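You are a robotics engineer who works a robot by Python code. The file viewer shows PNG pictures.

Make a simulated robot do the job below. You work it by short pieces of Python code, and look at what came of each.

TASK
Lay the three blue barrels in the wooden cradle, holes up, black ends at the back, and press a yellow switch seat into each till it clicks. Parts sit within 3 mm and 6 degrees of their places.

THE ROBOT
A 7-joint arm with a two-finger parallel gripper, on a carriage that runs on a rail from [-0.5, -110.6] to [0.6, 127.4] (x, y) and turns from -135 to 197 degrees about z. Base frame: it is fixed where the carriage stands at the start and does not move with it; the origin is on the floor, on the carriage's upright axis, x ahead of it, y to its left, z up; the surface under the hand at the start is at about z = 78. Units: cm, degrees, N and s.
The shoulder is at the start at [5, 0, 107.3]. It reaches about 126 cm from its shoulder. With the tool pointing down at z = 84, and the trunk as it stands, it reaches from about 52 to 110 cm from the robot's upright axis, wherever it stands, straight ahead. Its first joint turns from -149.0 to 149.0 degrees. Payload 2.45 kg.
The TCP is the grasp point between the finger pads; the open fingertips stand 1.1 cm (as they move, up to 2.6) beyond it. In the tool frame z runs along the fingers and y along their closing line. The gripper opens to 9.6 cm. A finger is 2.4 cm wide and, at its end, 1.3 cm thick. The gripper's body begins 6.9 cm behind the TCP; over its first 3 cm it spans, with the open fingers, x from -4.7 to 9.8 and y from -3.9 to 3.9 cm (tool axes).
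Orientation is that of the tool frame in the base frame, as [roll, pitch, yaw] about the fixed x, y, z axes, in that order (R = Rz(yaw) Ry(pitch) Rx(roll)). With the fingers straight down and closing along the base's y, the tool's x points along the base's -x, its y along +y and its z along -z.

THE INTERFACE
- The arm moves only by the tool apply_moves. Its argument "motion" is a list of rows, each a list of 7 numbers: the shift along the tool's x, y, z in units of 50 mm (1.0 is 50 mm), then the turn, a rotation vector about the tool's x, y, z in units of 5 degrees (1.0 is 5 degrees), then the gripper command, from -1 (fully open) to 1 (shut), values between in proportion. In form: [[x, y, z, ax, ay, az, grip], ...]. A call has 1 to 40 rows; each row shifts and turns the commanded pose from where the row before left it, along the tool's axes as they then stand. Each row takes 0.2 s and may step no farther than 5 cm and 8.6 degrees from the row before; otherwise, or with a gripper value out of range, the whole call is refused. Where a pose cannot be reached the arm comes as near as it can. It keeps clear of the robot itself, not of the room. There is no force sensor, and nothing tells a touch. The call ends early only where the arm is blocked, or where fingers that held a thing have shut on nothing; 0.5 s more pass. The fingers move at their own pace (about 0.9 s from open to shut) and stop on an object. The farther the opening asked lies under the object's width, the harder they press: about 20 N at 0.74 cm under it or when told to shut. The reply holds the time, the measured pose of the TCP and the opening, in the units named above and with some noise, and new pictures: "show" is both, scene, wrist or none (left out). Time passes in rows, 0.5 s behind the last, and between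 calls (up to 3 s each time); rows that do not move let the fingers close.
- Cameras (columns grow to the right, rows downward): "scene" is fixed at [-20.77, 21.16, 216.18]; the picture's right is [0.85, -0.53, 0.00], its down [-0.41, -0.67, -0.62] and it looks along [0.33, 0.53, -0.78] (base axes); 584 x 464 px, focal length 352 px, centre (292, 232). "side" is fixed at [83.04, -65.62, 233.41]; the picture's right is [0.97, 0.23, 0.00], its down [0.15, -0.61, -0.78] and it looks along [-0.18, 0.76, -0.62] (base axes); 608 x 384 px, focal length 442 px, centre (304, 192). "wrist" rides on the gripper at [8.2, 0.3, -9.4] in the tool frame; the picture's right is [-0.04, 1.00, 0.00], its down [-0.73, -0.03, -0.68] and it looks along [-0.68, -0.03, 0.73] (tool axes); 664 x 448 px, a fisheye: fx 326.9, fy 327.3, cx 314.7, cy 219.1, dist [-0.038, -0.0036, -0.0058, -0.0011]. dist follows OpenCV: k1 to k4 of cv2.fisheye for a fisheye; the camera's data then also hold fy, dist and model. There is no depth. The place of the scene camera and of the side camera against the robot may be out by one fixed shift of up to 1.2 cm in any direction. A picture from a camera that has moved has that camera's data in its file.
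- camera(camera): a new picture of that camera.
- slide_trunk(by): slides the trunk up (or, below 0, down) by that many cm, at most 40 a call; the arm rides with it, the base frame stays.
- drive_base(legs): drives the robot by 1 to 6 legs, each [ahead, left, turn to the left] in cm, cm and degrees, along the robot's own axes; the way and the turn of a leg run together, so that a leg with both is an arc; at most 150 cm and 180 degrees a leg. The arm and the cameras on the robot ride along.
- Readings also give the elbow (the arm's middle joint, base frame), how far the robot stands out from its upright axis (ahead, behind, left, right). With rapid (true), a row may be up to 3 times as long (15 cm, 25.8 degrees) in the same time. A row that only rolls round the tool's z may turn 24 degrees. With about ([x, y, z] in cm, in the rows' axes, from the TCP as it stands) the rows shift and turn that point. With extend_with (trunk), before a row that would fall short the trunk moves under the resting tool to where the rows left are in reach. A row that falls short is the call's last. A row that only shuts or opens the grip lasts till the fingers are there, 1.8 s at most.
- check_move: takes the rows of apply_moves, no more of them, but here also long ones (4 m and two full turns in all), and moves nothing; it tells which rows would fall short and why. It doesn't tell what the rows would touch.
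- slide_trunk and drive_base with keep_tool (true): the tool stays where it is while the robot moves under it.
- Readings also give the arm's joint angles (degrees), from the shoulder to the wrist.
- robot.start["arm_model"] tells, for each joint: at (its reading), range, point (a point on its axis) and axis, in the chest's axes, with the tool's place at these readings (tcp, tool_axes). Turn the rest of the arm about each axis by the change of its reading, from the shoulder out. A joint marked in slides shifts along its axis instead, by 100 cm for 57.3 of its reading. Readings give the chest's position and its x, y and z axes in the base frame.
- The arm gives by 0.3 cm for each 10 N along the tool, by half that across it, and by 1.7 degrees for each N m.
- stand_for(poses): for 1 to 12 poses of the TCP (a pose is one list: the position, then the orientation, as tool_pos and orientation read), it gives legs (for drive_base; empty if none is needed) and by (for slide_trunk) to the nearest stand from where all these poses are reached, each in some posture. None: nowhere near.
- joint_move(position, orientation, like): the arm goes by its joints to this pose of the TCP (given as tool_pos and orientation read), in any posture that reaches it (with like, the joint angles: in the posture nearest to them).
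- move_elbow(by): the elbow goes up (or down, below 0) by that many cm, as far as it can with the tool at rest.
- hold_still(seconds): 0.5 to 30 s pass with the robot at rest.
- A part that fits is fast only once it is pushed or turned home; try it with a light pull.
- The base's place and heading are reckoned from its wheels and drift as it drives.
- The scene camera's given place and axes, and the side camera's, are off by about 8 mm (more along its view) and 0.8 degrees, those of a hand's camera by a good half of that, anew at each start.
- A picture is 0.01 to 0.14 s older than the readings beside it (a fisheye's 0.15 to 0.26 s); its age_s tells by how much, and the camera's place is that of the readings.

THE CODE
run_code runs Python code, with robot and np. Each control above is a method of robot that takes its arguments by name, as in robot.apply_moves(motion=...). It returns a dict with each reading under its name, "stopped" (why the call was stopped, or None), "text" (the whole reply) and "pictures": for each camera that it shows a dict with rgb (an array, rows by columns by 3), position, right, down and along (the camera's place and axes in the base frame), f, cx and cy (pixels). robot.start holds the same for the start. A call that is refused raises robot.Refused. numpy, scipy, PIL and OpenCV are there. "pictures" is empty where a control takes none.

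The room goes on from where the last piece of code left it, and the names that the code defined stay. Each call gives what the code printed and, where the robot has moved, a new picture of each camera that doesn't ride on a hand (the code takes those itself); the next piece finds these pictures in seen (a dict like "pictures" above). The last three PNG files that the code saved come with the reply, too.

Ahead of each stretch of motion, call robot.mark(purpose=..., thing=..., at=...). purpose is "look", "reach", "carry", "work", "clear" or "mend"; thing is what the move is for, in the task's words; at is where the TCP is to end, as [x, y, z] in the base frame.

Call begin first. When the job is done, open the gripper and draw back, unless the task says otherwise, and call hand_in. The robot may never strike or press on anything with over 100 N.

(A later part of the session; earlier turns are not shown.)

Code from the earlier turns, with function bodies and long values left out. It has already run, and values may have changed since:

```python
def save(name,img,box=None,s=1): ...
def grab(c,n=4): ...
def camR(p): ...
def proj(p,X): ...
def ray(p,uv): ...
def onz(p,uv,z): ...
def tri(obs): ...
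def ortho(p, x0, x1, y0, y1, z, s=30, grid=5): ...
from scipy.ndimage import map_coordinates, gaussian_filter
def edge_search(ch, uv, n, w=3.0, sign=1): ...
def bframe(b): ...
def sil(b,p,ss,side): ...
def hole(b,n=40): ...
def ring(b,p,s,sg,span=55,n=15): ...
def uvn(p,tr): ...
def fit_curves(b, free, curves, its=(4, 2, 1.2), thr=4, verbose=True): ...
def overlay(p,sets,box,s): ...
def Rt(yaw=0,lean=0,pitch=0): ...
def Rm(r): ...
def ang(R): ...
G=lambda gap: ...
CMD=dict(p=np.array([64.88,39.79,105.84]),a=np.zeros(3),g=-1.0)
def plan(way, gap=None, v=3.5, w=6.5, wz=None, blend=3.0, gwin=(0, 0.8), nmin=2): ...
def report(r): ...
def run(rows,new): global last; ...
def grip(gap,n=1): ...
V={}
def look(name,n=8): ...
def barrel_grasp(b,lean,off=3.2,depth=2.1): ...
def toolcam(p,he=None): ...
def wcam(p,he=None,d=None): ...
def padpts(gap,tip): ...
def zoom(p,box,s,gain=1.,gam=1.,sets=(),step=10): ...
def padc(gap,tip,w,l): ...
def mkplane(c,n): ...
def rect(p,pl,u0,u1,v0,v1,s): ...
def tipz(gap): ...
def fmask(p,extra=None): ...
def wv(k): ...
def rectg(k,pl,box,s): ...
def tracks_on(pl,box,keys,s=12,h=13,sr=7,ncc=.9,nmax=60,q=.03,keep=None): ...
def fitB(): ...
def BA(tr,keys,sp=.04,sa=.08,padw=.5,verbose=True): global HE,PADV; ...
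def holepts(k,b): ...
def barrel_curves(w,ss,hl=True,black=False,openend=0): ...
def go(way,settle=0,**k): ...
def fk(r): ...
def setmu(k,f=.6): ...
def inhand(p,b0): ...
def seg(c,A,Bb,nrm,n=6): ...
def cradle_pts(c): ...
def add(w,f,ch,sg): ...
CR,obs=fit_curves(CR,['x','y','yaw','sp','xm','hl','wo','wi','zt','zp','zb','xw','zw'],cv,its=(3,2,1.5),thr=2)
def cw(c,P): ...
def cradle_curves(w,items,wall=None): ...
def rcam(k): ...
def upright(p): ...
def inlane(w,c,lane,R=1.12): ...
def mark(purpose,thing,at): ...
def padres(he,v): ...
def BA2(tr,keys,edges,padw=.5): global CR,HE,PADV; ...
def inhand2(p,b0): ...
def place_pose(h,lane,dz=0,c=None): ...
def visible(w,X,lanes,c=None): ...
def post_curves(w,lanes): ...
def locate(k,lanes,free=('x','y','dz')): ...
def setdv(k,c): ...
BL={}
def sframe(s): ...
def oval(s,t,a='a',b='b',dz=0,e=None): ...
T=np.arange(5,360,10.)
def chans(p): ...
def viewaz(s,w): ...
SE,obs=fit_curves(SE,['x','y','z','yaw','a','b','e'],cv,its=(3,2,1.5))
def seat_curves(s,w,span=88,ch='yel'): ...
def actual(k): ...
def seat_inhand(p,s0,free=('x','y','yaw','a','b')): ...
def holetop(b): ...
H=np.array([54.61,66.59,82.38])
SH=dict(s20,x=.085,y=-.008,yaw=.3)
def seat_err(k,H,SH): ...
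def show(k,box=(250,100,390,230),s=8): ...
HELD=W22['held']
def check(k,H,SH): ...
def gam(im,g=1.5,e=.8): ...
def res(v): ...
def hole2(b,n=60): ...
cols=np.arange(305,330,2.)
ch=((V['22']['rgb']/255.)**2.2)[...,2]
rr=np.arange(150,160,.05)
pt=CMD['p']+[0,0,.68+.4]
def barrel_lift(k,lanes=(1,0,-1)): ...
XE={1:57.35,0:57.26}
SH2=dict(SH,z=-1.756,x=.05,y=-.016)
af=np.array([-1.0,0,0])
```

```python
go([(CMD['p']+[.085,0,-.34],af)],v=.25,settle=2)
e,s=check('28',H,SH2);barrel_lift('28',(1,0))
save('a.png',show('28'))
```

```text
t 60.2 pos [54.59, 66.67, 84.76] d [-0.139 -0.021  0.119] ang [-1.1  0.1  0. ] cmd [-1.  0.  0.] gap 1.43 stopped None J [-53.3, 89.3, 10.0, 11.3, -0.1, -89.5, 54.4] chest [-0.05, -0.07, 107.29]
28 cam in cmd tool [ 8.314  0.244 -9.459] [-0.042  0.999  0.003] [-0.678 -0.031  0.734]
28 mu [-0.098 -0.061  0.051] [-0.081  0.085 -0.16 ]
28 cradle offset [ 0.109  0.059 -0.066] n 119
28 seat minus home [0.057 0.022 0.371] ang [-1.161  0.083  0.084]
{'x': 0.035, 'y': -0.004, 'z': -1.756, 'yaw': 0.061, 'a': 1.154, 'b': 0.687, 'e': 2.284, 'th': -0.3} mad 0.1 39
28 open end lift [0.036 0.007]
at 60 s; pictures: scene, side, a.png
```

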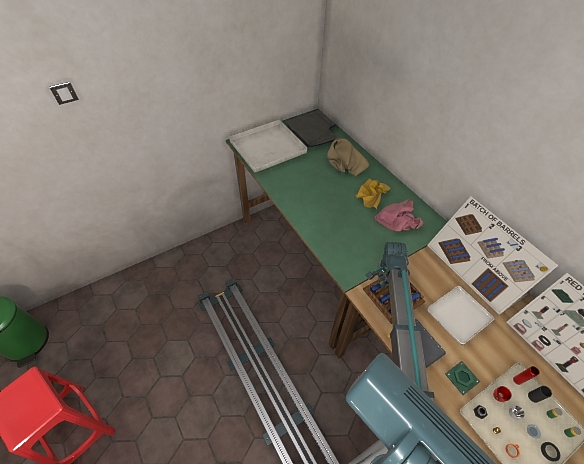

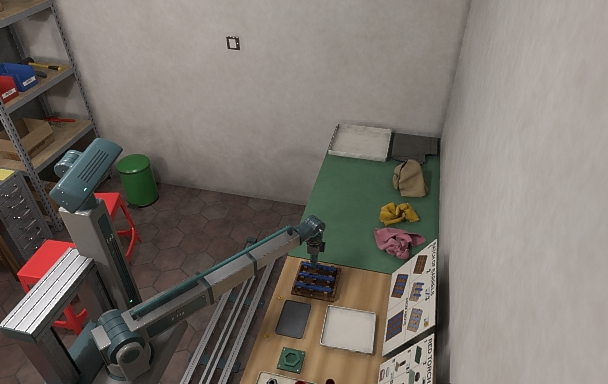

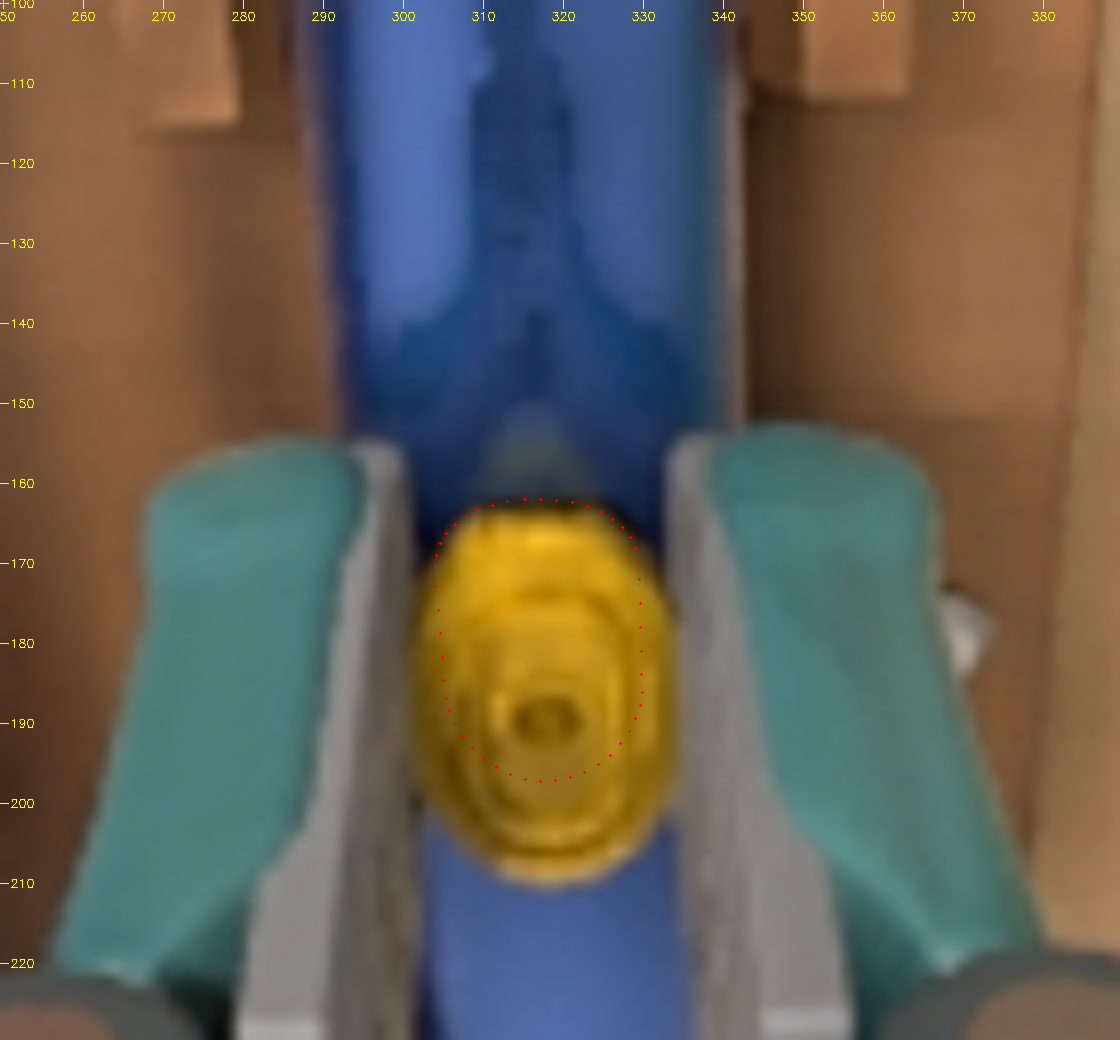

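```python
mark('work','press the yellow switch seat into the left barrel with the shut fingertips',CMD['p']+[0,0,.5])
g=G(2.1);CMD['g']=g
rows,new=plan([(CMD['p']+[.05,0,1.5],af)],v=.8)
run([[0,0,0,0,0,0,g]]+rows+[[0,0,0,0,0,0,g]]*2,new)
def seat_world(k,l,z):
    p=look(k);p['held']=HELD;w,c=locate(k,(-1,0,1));setdv(k,c);w=wv(k);Hh=holetop(BL[l])
    s0=dict(SE,x=Hh[0],y=Hh[1],z=z,yaw=0,a=1.14,b=.70)
    s,_=fit_curves(s0,['x','y'],seat_curves(s0,w),its=(6,3),verbose=False)
    s,_=fit_curves(s,['x','y','yaw','a','b'],seat_curves(s,w),its=(3,2,1.5));print('TCP',actual(k)[0]);return s
s=seat_world('29',1,82.91)
save('a.png',show('29'))
```

```text
t 62.4 pos [54.71, 66.59, 86.03] d [-0.069 -0.101 -0.111] ang [-1.1  0.1  0. ] cmd [-1.  0.  0.] gap 2.03 stopped None J [-53.3, 90.3, 10.0, 11.3, -0.1, -90.5, 54.4] chest [-0.03, -0.06, 107.29]
29 cam in cmd tool [ 8.283  0.175 -9.389] [-0.042  0.999  0.002] [-0.677 -0.029  0.735]
29 mu [-0.08  -0.11  -0.065] [ 0.01   0.166 -0.111]
29 cradle offset [0.104 0.09  0.007] n 117
{'x': 54.663, 'y': 66.65, 'z': 82.91, 'yaw': -0.826, 'a': 1.14, 'b': 0.722, 'e': 2.284, 'th': -0.3} mad 0.19 39
TCP [54.675 66.601 86.134]
at 62 s; pictures: scene, side, a.png
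```

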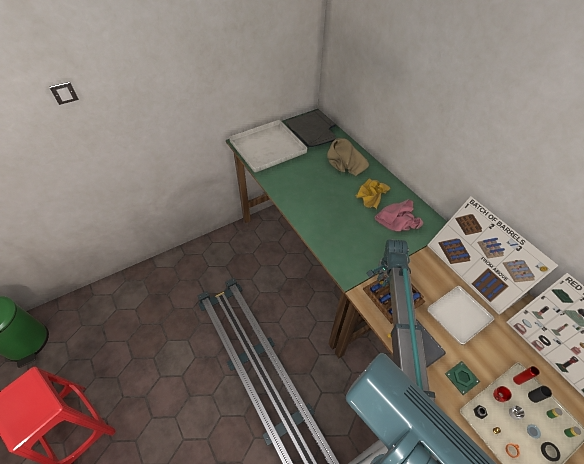

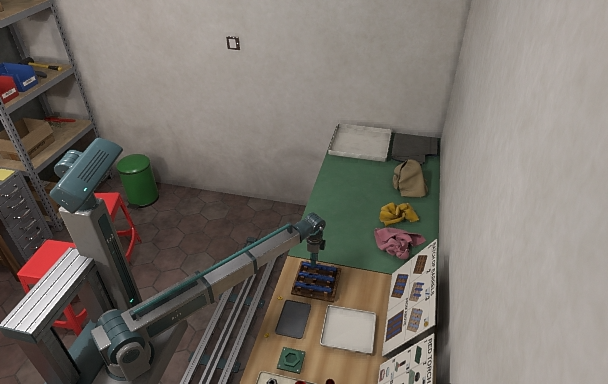

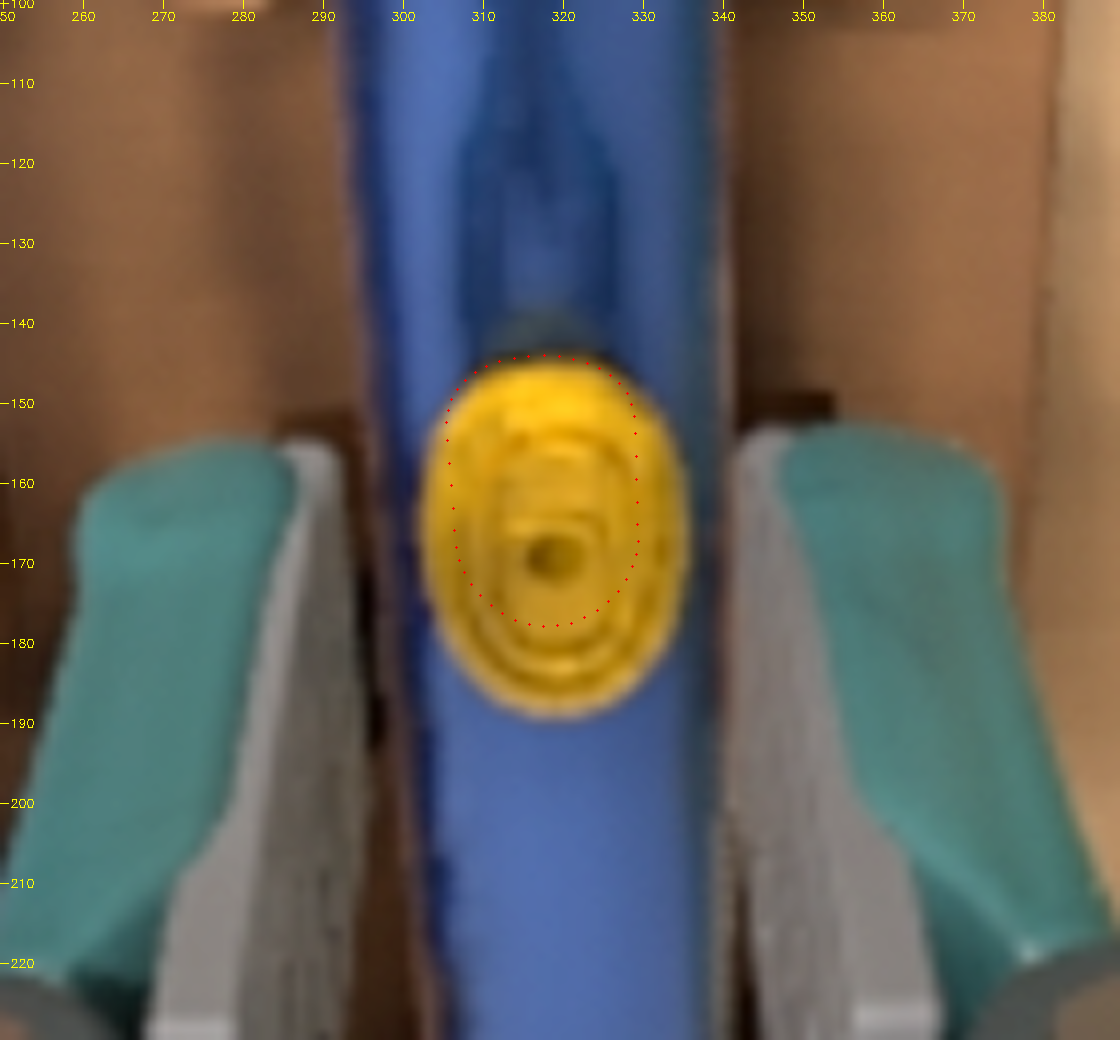

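```python
def tcp_now(k):
    p=look(k);p['held']=HELD;w,c=locate(k,(-1,0,1));setdv(k,c);print('TCP',actual(k)[0],'give',-c['dz']);barrel_lift(k,(1,0));return actual(k)[0]
CMD['g']=1.0
rows,new=plan([(np.r_[CMD['p'][:2]+[-.03,.01],85.25],af)],v=.4)
run([[0,0,0,0,0,0,1.0]]+rows+[[0,0,0,0,0,0,1.0]]*2,new)
tcp_now('30')
save('a.png',show('30'))
```

```text
t 64.6 pos [54.67, 66.84, 85.52] d [-0.079  0.139  0.27 ] ang [-1.1  0.   0. ] cmd [-1.  0.  0.] gap 0.01 stopped None J [-53.4, 89.8, 10.1, 11.3, 0.0, -89.9, 54.4] chest [-0.06, -0.09, 107.29]
30 cam in cmd tool [ 8.356  0.323 -9.65 ] [-0.04   0.999  0.002] [-0.678 -0.029  0.734]
30 mu [-0.103  0.116  0.204] [ 0.017  0.083 -0.049]
30 cradle offset [ 0.125 -0.049 -0.279] n 139
TCP [54.624 66.75  85.529] give 0.2793378777352525
30 open end lift [-0.034  0.016]
at 65 s; pictures: scene, side, a.png
```

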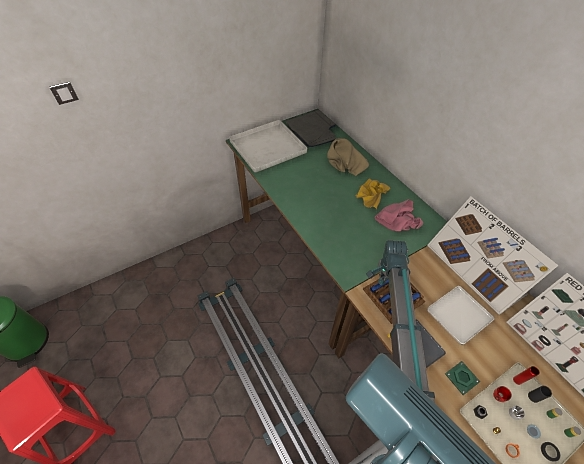

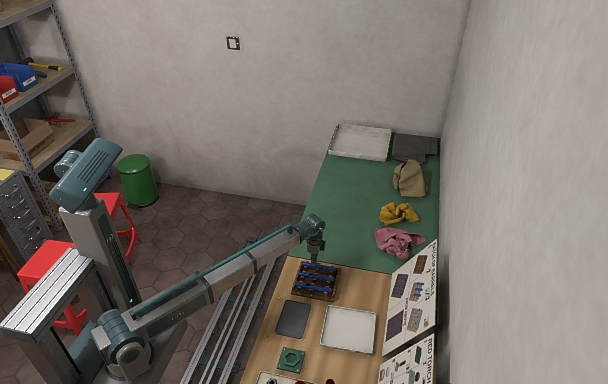

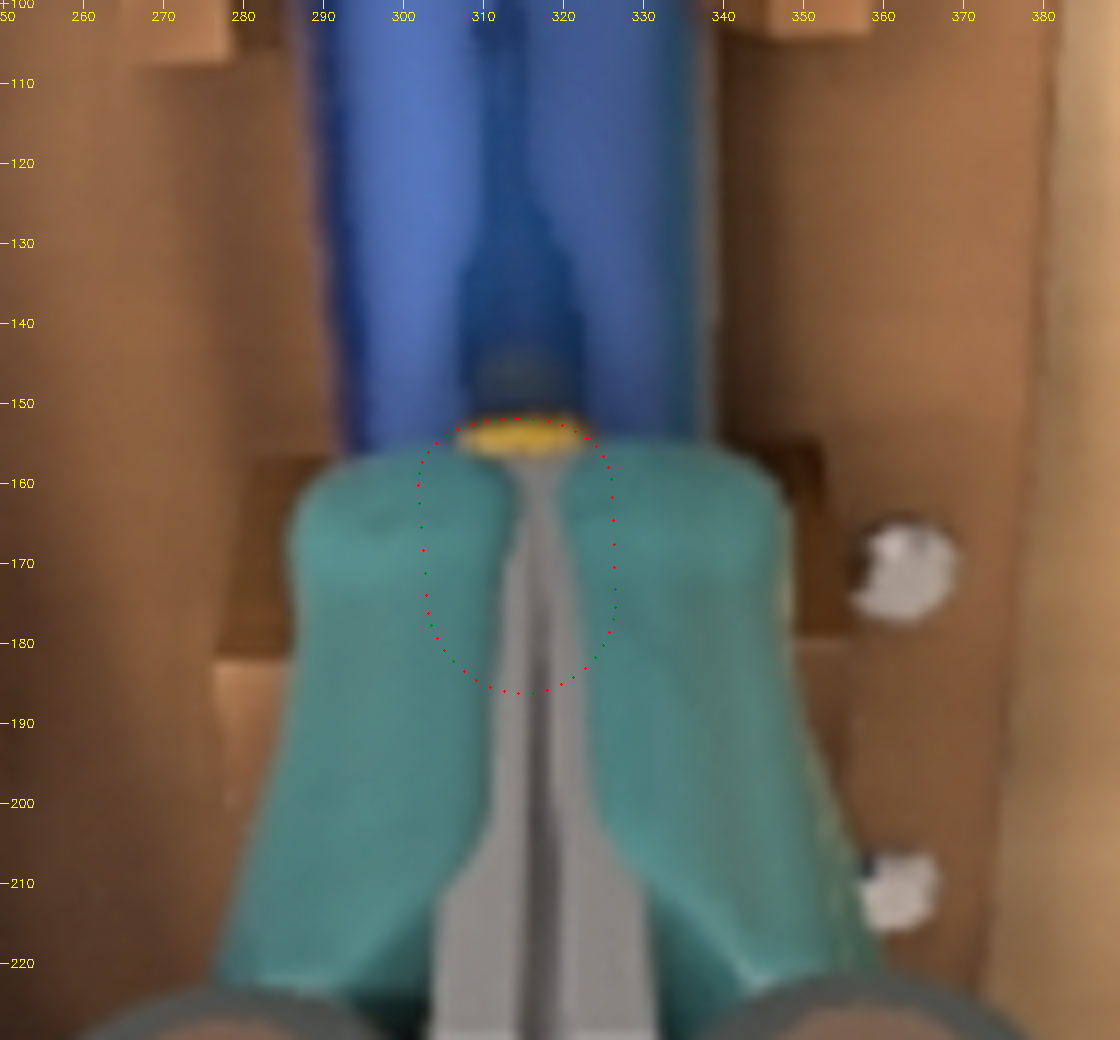

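```python
pt=np.r_[CMD['p'][:2]+[0,-.02],84.27]
mark('work','press the yellow switch seat into the left barrel with the shut fingertips',pt)
go([(pt,af)],v=.25,settle=2)
tcp_now('31')
save('a.png',show('31'))
```

```text
t 66.3 pos [54.57, 66.7, 85.32] d [-0.179  0.019  1.05 ] ang [-1.  -0.  -0.1] cmd [-1.  0.  0.] gap 0.01 stopped None J [-53.4, 89.6, 10.1, 11.3, -0.1, -89.7, 54.4] chest [-0.19, -0.12, 107.38]
31 cam in cmd tool [  8.293   0.144 -10.47 ] [-0.041  0.999  0.001] [-0.679 -0.029  0.733]
31 mu [-0.101  0.019  1.002] [ 0.046 -0.001 -0.107]
31 cradle offset [ 0.123  0.015 -1.071] n 135
TCP [54.626 66.666 85.341] give 1.071269981079237
31 open end lift [-0.003  0.023]
at 66 s; pictures: scene, side, a.png
```

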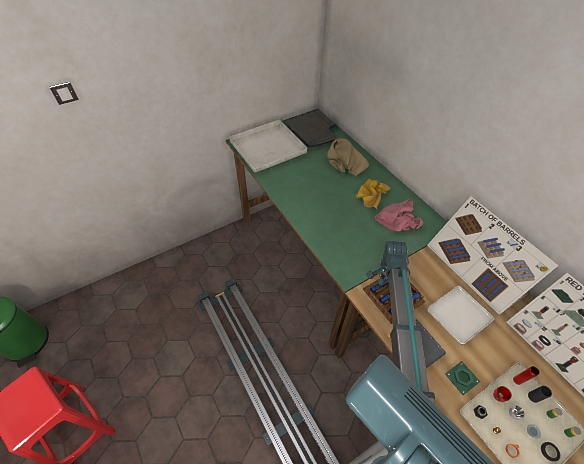

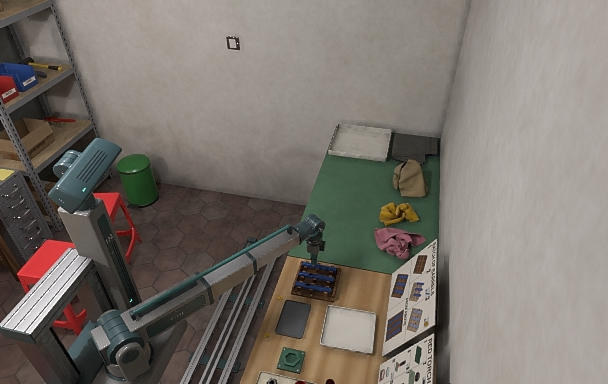

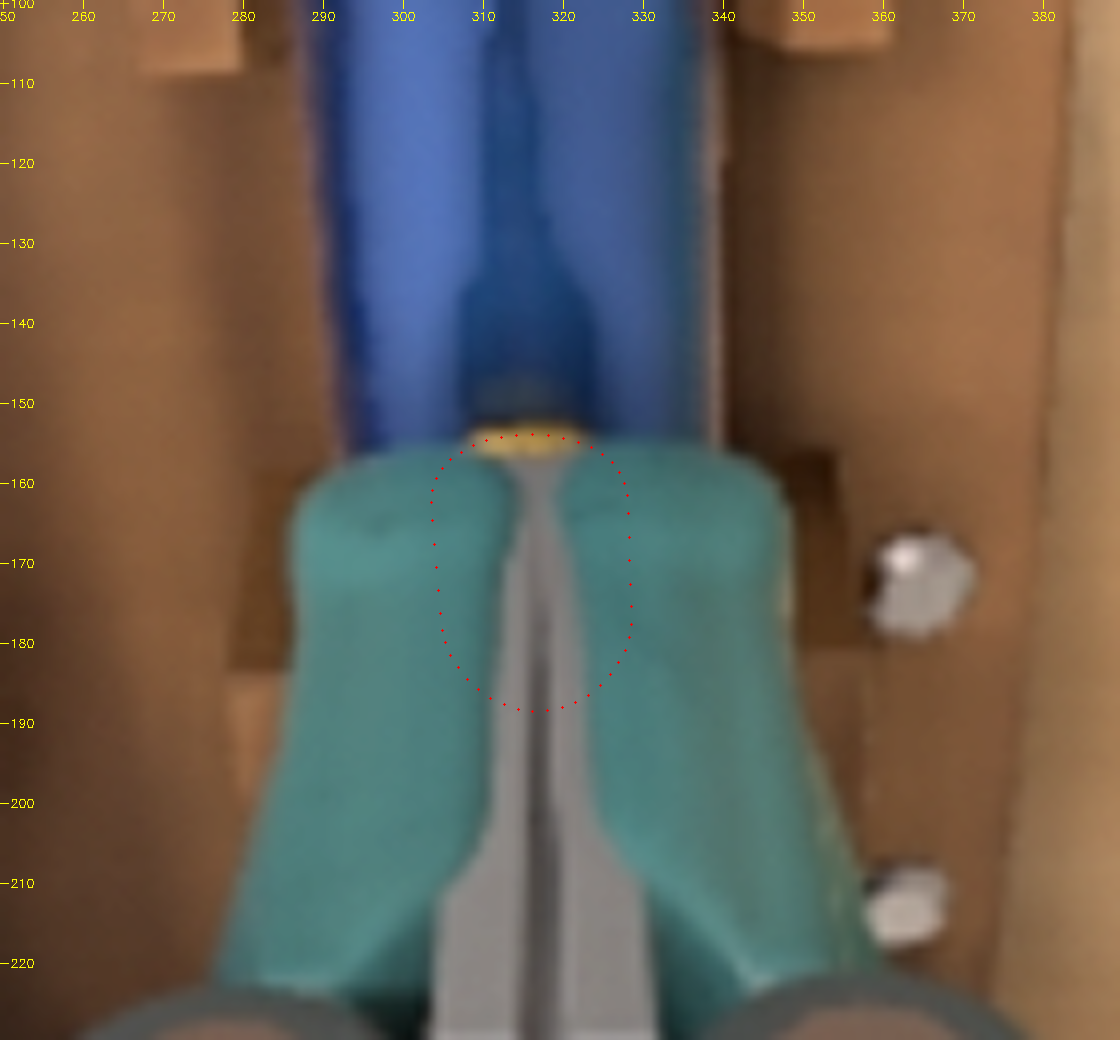

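```python
pt=np.r_[CMD['p'][:2],83.82]
mark('work','press the yellow switch seat into the left barrel with the shut fingertips',pt)
go([(pt,af)],v=.2,settle=2)
tcp_now('32')
save('a.png',show('32'))
```

```text
t 67.8 pos [54.61, 66.59, 85.14] d [-0.139 -0.091  1.32 ] ang [-1.  -0.2 -0.1] cmd [-1.  0.  0.] gap 0.01 stopped None J [-53.3, 89.5, 10.1, 11.3, 0.1, -89.5, 54.3] chest [-0.21, -0.14, 107.38]
32 cam in cmd tool [  8.293   0.144 -10.8  ] [-0.041  0.999 -0.004] [-0.68  -0.025  0.733]
32 mu [-0.061 -0.011  1.303] [ 0.344 -0.04  -0.064]
32 cradle offset [ 0.167  0.071 -1.332] n 128
TCP [54.582 66.609 85.152] give 1.3318226918784666
32 open end lift [-0.003  0.004]
at 68 s; pictures: scene, side, a.png
```

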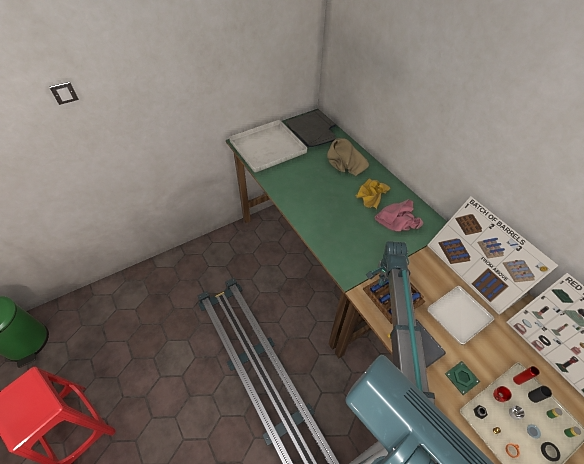

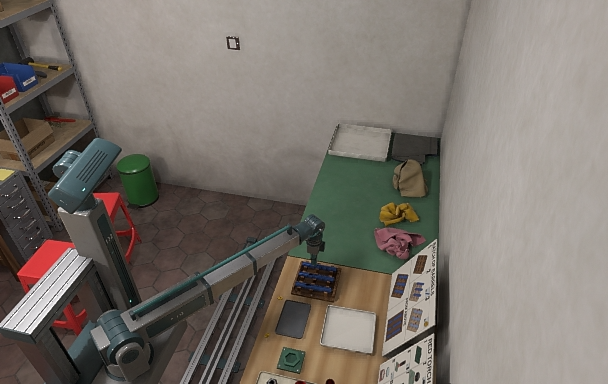

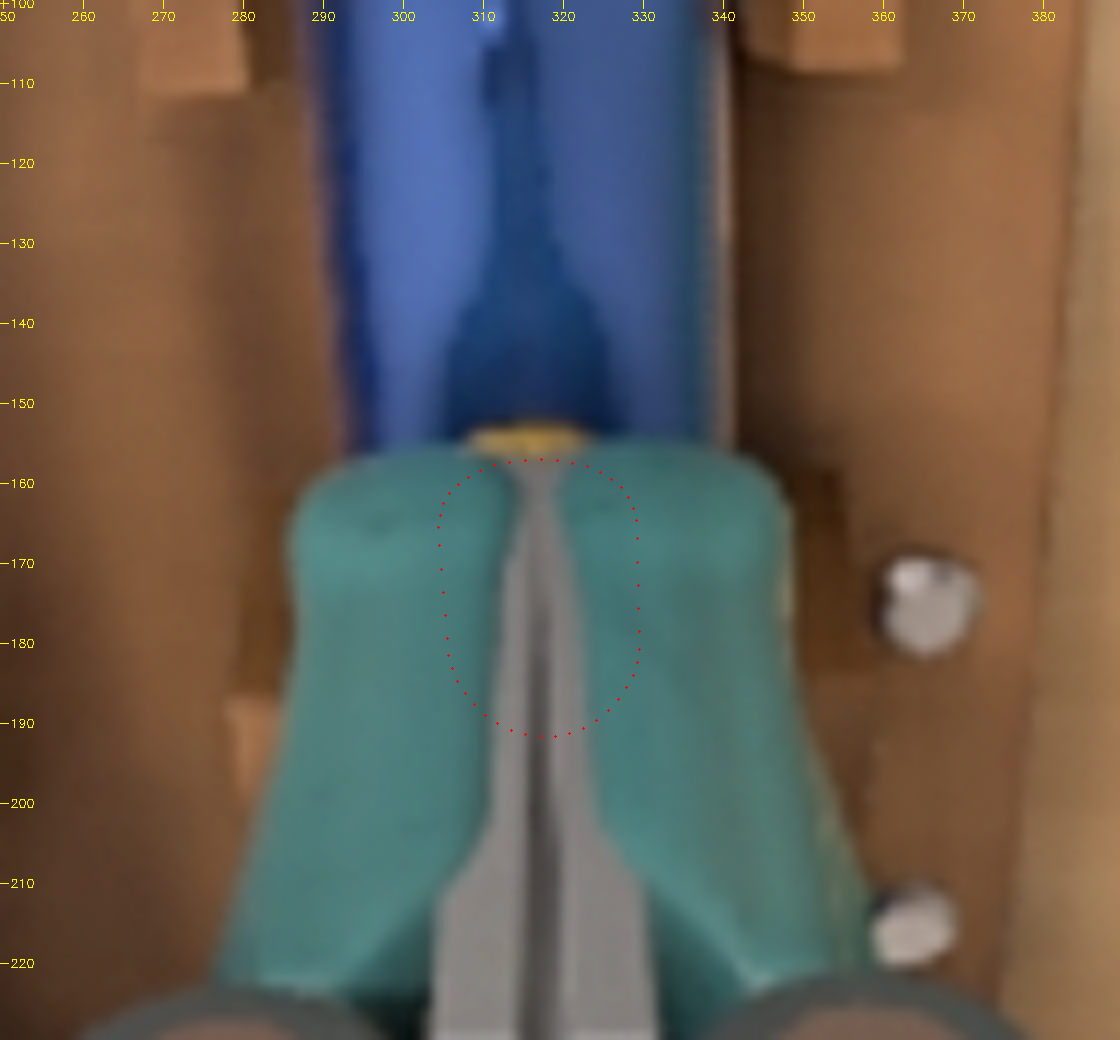

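```python
pt=np.r_[CMD['p'][:2]+[.02,.02],83.55]
mark('work','press the yellow switch seat into the left barrel with the shut fingertips',pt)
go([(pt,af)],v=.2,settle=2)
tcp_now('33')
save('a.png',show('33'))
```

```text
t 69.1 pos [54.62, 66.6, 85.13] d [-0.149 -0.101  1.58 ] ang [-1.  -0.2 -0.2] cmd [-1.  0.  0.] gap 0.01 stopped None J [-53.3, 89.5, 10.1, 11.3, 0.1, -89.4, 54.3] chest [-0.23, -0.16, 107.38]
33 cam in cmd tool [  8.322   0.124 -11.06 ] [-0.041  0.999 -0.005] [-0.68  -0.024  0.733]
33 mu [-0.068 -0.017  1.571] [ 0.377 -0.066 -0.071]
33 cradle offset [ 0.185  0.072 -1.598] n 129
TCP [54.584 66.629 85.148] give 1.5979121249078438
33 open end lift [ 0.005 -0.005]
at 69 s; pictures: scene, side, a.png
```

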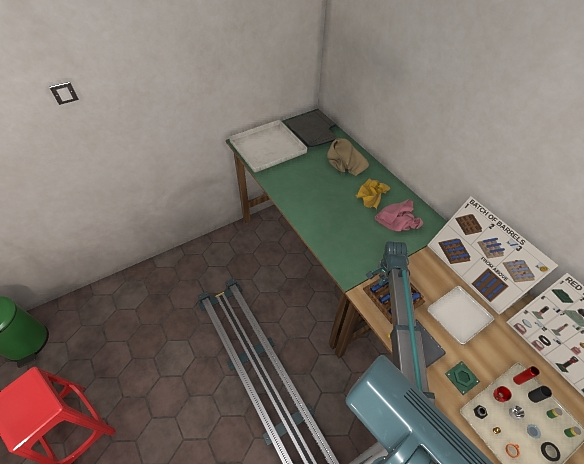

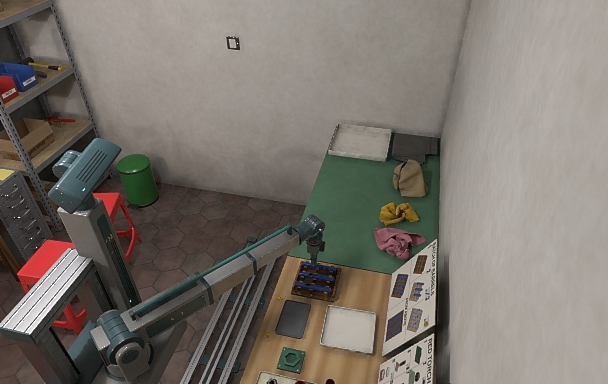

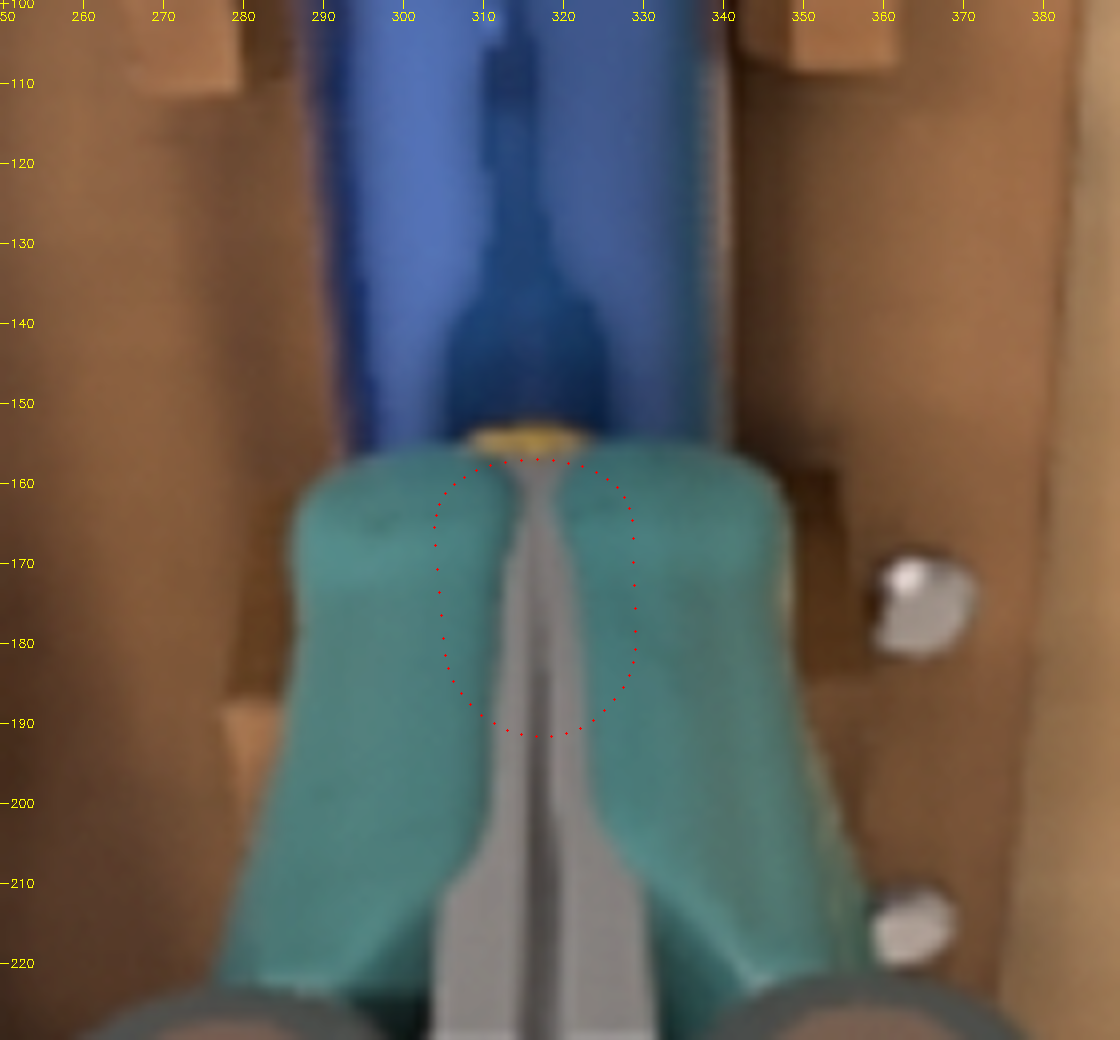

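```python
pt=np.r_[CMD['p'][:2]+[-.04,-.04],85.65]
mark('work','light pull on the yellow switch seat in the left barrel',np.r_[pt[:2],85.3])
rows,new=plan([(pt,af)],v=.8);g=G(2.1);new['g']=g
run(rows+[[0,0,0,0,0,0,1.0],[0,0,0,0,0,0,g]],new)
s=seat_world('34',1,82.57);barrel_lift('34',(1,0))
save('a.png',show('34'));save('b.png',V['34']['rgb'],None,2)
```

```text
t 71.0 pos [54.76, 66.81, 85.65] d [0.031 0.149 0.   ] ang [-1.1  0.3  0.1] cmd [-1.  0.  0.] gap 2.06 stopped None J [-53.3, 90.0, 10.1, 11.3, -0.1, -90.1, 54.4] chest [0.06, -0.0, 107.37]
34 cam in cmd tool [ 8.325  0.264 -9.41 ] [-0.041  0.999  0.003] [-0.678 -0.03   0.735]
34 mu [-0.006  0.06   0.02 ] [-0.066  0.107 -0.059]
34 cradle offset [ 0.059 -0.091 -0.028] n 118
{'x': 54.593, 'y': 66.618, 'z': 82.57, 'yaw': -0.463, 'a': 1.124, 'b': 0.721, 'e': 2.284, 'th': -0.3} mad 0.19 39
TCP [54.67  66.752 85.678]
34 open end lift [-0.024  0.001]
at 71 s; pictures: scene, side, a.png, b.png
```

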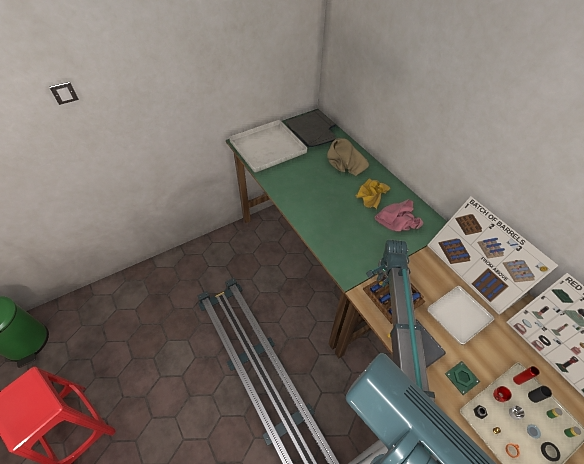

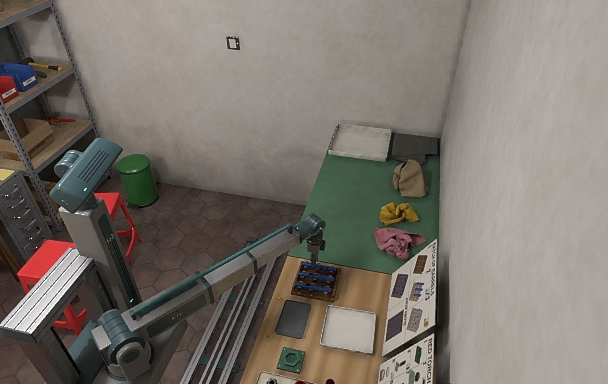

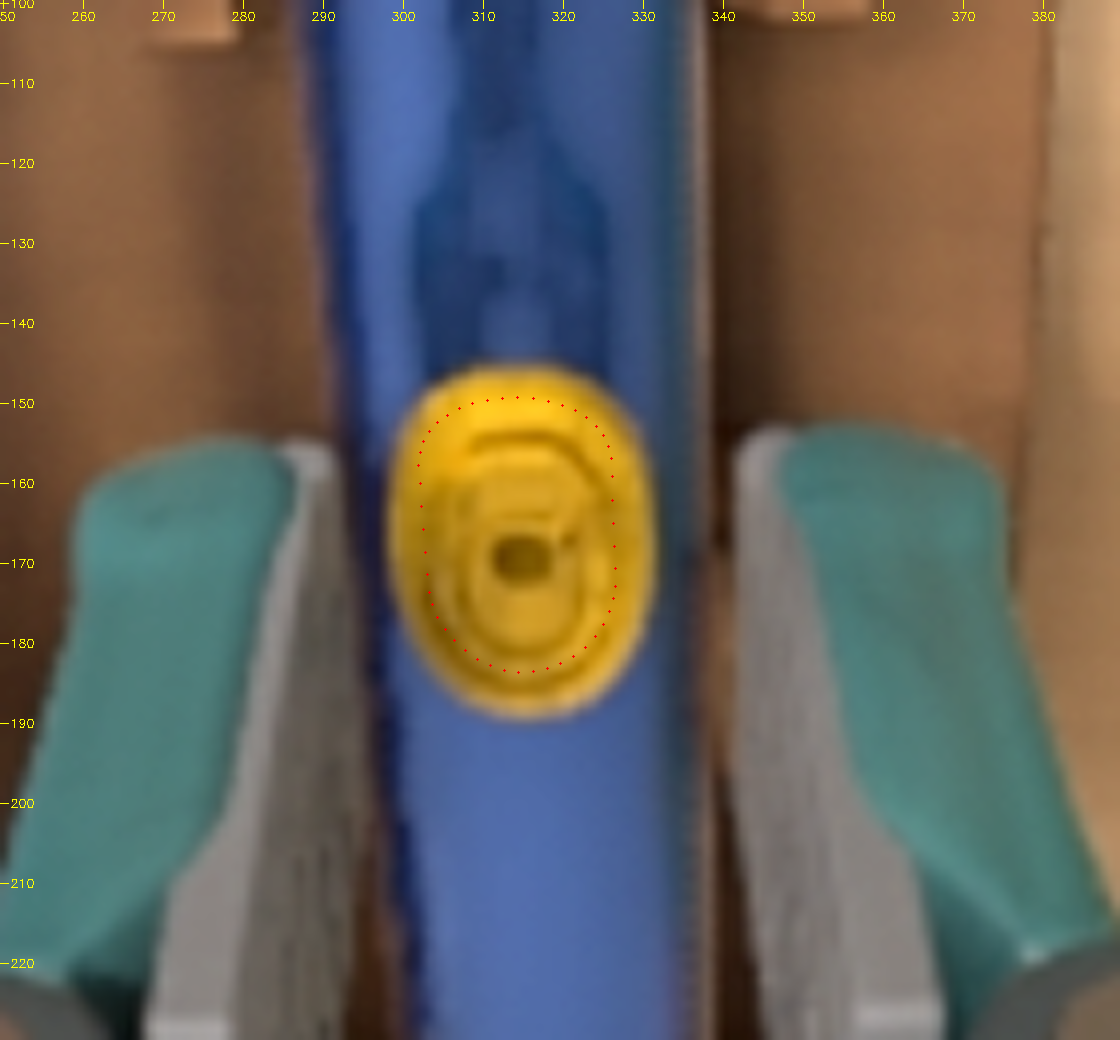

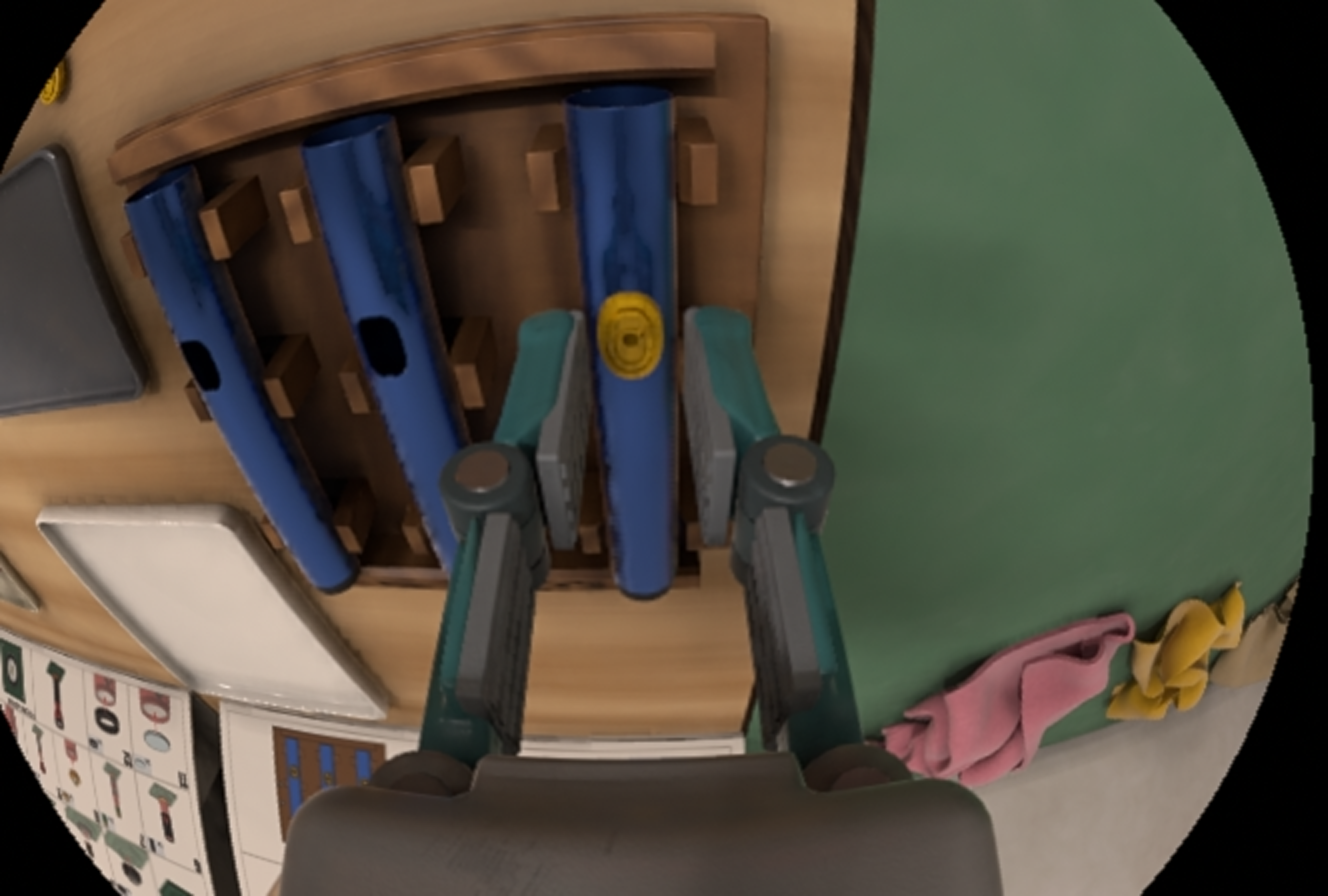

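```python
af=np.array([-.4,0,0])
def to_actual(k,target): return CMD['p']+np.array(target)-actual(k)[0]
go([(to_actual('34',[54.59,66.61,84.87]),af)],v=.5,settle=2)
p=tcp_now('35')
if abs(p[1]-66.615)<.07 and abs(p[2]-84.87)<.1:
    CMD['g']=1.0;rows,new=plan([(CMD['p']+[0,0,.45],af)],v=.3)
    run([[0,0,0,0,0,0,1.0]]+rows+[[0,0,0,0,0,0,1.0]]*2,new)
    tcp_now('36')
    save('b.png',np.hstack([zoom(V[k],(250,30,390,330),4,1.5,step=50) for k in('35','36')]))
```

```text
t 72.3 pos [54.57, 66.67, 84.75] d [-0.079  0.151 -0.092] ang [-0.7  0.2  0. ] cmd [-0.4  0.   0. ] gap 2.06 stopped None J [-53.3, 89.4, 10.0, 11.2, -0.1, -89.6, 53.9] chest [0.06, -0.0, 107.37]
35 cam in cmd tool [ 8.162  0.404 -9.518] [-0.043  0.999  0.002] [-0.679 -0.03   0.734]
35 mu [-0.034  0.045  0.01 ] [-0.005  0.028 -0.171]
35 cradle offset [ 0.096 -0.037 -0.015] n 114
TCP [54.553 66.555 84.856] give 0.014549249704668607
35 open end lift [ 0.014 -0.005]
t 74.3 pos [54.67, 66.58, 85.28] d [ 0.021  0.061 -0.012] ang [-0.7  0.2  0.1] cmd [-0.4  0.   0. ] gap 1.44 stopped None J [-53.3, 89.7, 10.0, 11.2, 0.0, -89.9, 53.9] chest [0.06, -0.0, 107.37]
36 cam in cmd tool [ 8.261  0.214 -9.458] [-0.043  0.999  0.002] [-0.678 -0.031  0.735]
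36 mu [-0.049 -0.04   0.007] [-0.013  0.096 -0.178]
36 cradle offset [ 0.037 -0.023 -0.016] n 122
TCP [54.611 66.542 85.308] give 0.016422095802892497
36 open end lift [0.832 0.004]
at 74 s; pictures: scene, side, b.png
```

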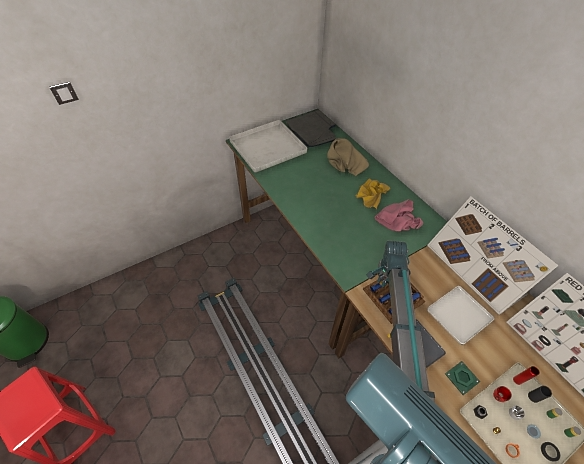

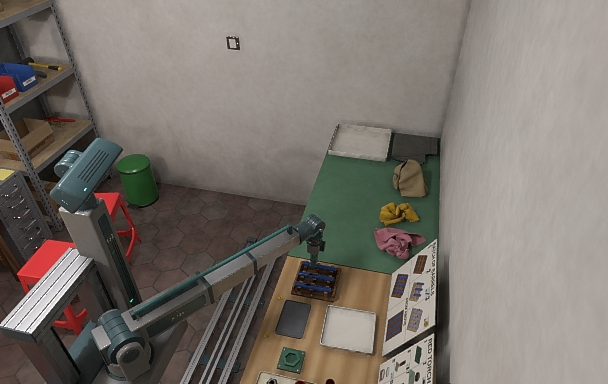

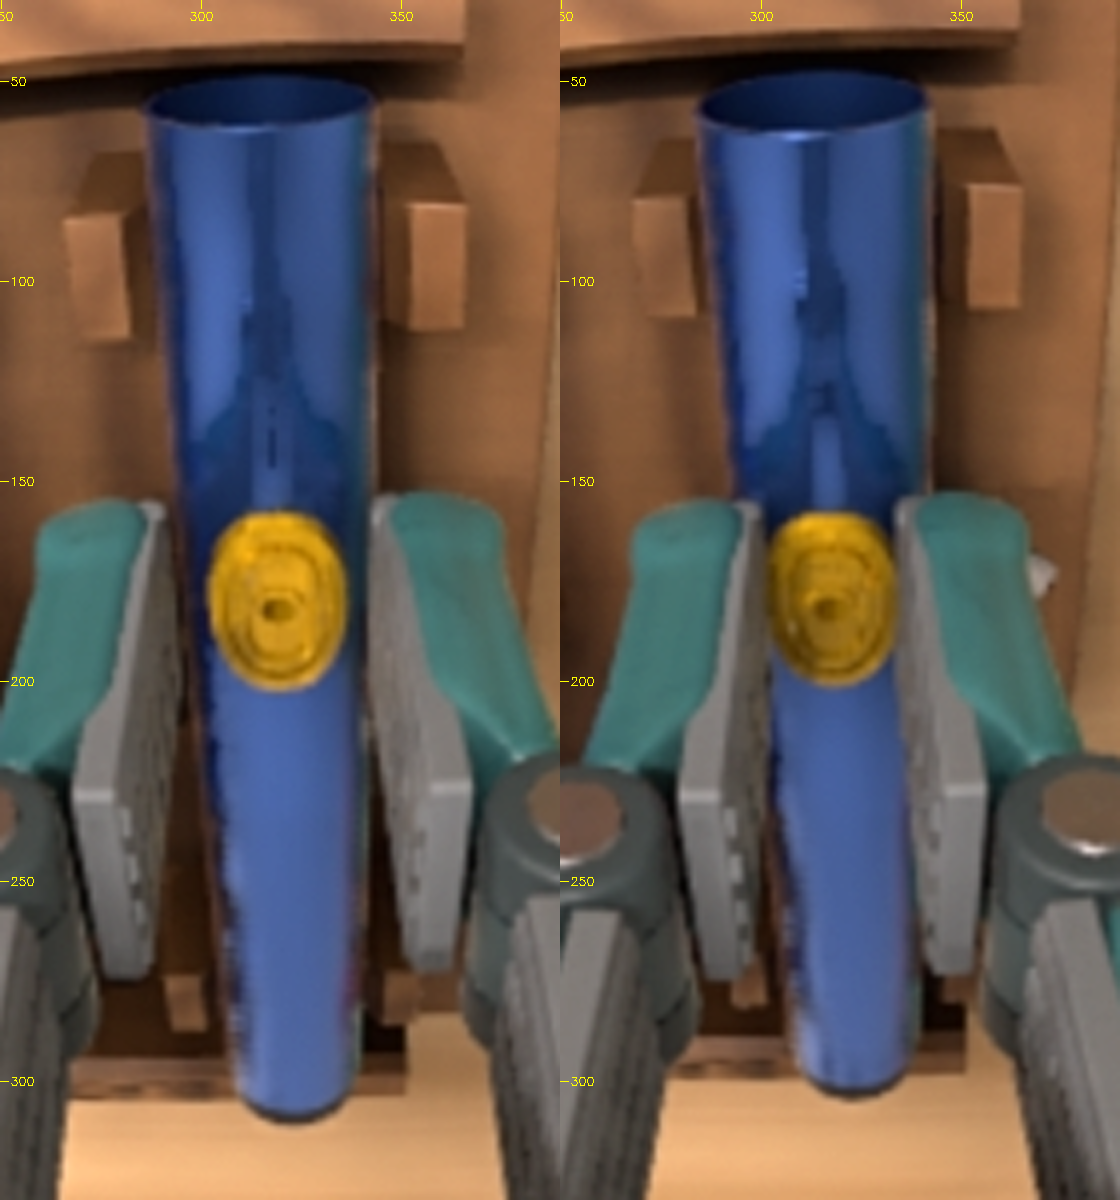

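```python
pt=to_actual('36',[54.55,66.58,84.82])
mark('work','set the left barrel back on its pads after the light pull',pt)
rows,new=plan([(pt,af)],v=.3);g=G(2.4);new['g']=g
run(rows+[[0,0,0,0,0,0,1.0]]*3+[[0,0,0,0,0,0,g]],new)
s=seat_world('37',1,82.57);barrel_lift('37',(1,0))
def fullring(b,n=36):
    c,R=bframe(b);t=(np.arange(n)+.5)*2*np.pi/n;f=lambda t,k=1:c+np.stack([0*t-b['L']/2,k*b['R']*np.sin(t),k*b['R']*np.cos(t)],-1)@R.T
    return f(t),f(t,1.03),f(t+.02)
def mouth(k,l):
    w=wv(k);b0=inlane(None,CR,l,1.1);b0.update(z=81.3,R=1.08)
    b,_=fit_curves(b0,['x','y','R'],[(w,fullring,'lum',0)],its=(3,2,1.5),thr=2,verbose=False);print(k,l,'mouth dx,dy,R',np.round([b['x']-b0['x'],b['y']-b0['y'],b['R']],3));return b
b=mouth('37',1);w=wv('37');ss=np.linspace(-8,8,40);b2=dict(b,R=1.12)
save('a.png',zoom(V['37'],(250,30,390,330),4,1.5,step=50,sets=[(proj(w,f[0]),(0,255,0)) for f in(fullring(b),sil(b2,w,ss,1),sil(b2,w,ss,-1))]))
print('lane y at hole',cw(CR,[-2.8,6,0]))
# the two seats on the table
ZT=78.82
SS={}
for n_,k,u,yaw in((2,'21',(48,26),0),(3,'18',(30.5,58.7),50)):
    w=wv(k);c=onz(w,np.array(u,float),ZT);s0=dict(SE,x=c[0],y=c[1],z=ZT,yaw=yaw,a=1.12,b=.715)
    SS[n_],_=fit_curves(s0,['x','y','yaw'],seat_curves(s0,w)[:1],its=(4,3,2,1.5))
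save('b.png',np.hstack([zoom(V['21'],(32,8,68,46),16,1.3,.8,sets=[(proj(wv('21'),oval(SS[2],T)[0]),(0,255,0))]),zoom(V['18'],(14,40,50,78),16,1.3,.8,sets=[(proj(wv('18'),oval(SS[3],T)[0]),(0,255,0))])]))
```

```text
t 76.4 pos [54.62, 66.59, 84.8] d [ 0.033  0.033 -0.004] ang [-0.7  0.1  0. ] cmd [-0.4  0.   0. ] gap 2.37 stopped None J [-53.4, 89.4, 10.0, 11.2, -0.1, -89.5, 53.9] chest [0.06, -0.0, 107.37]
37 cam in cmd tool [ 8.24   0.296 -9.416] [-0.043  0.999  0.004] [-0.679 -0.032  0.733]
37 mu [-0.034  0.002  0.018] [-0.104 -0.016 -0.213]
37 cradle offset [ 0.03  -0.019  0.026] n 119
{'x': 54.586, 'y': 66.574, 'z': 82.57, 'yaw': -0.326, 'a': 1.13, 'b': 0.718, 'e': 2.284, 'th': -0.3} mad 0.1 39
TCP [54.557 66.576 84.778]
37 open end lift [ 0.026 -0.001]
37 1 mouth dx,dy,R [0.009 0.023 1.093]
lane y at hole [54.557 66.607  0.   ]
{'x': 43.923, 'y': 47.897, 'z': 78.82, 'yaw': 0.929, 'a': 1.12, 'b': 0.715, 'e': 2.284, 'th': -0.3} mad 0.07 25
{'x': 43.928, 'y': 29.371, 'z': 78.82, 'yaw': 52.718, 'a': 1.12, 'b': 0.715, 'e': 2.284, 'th': -0.3} mad 0.09 25
at 76 s; pictures: scene, side, a.png, b.png
```

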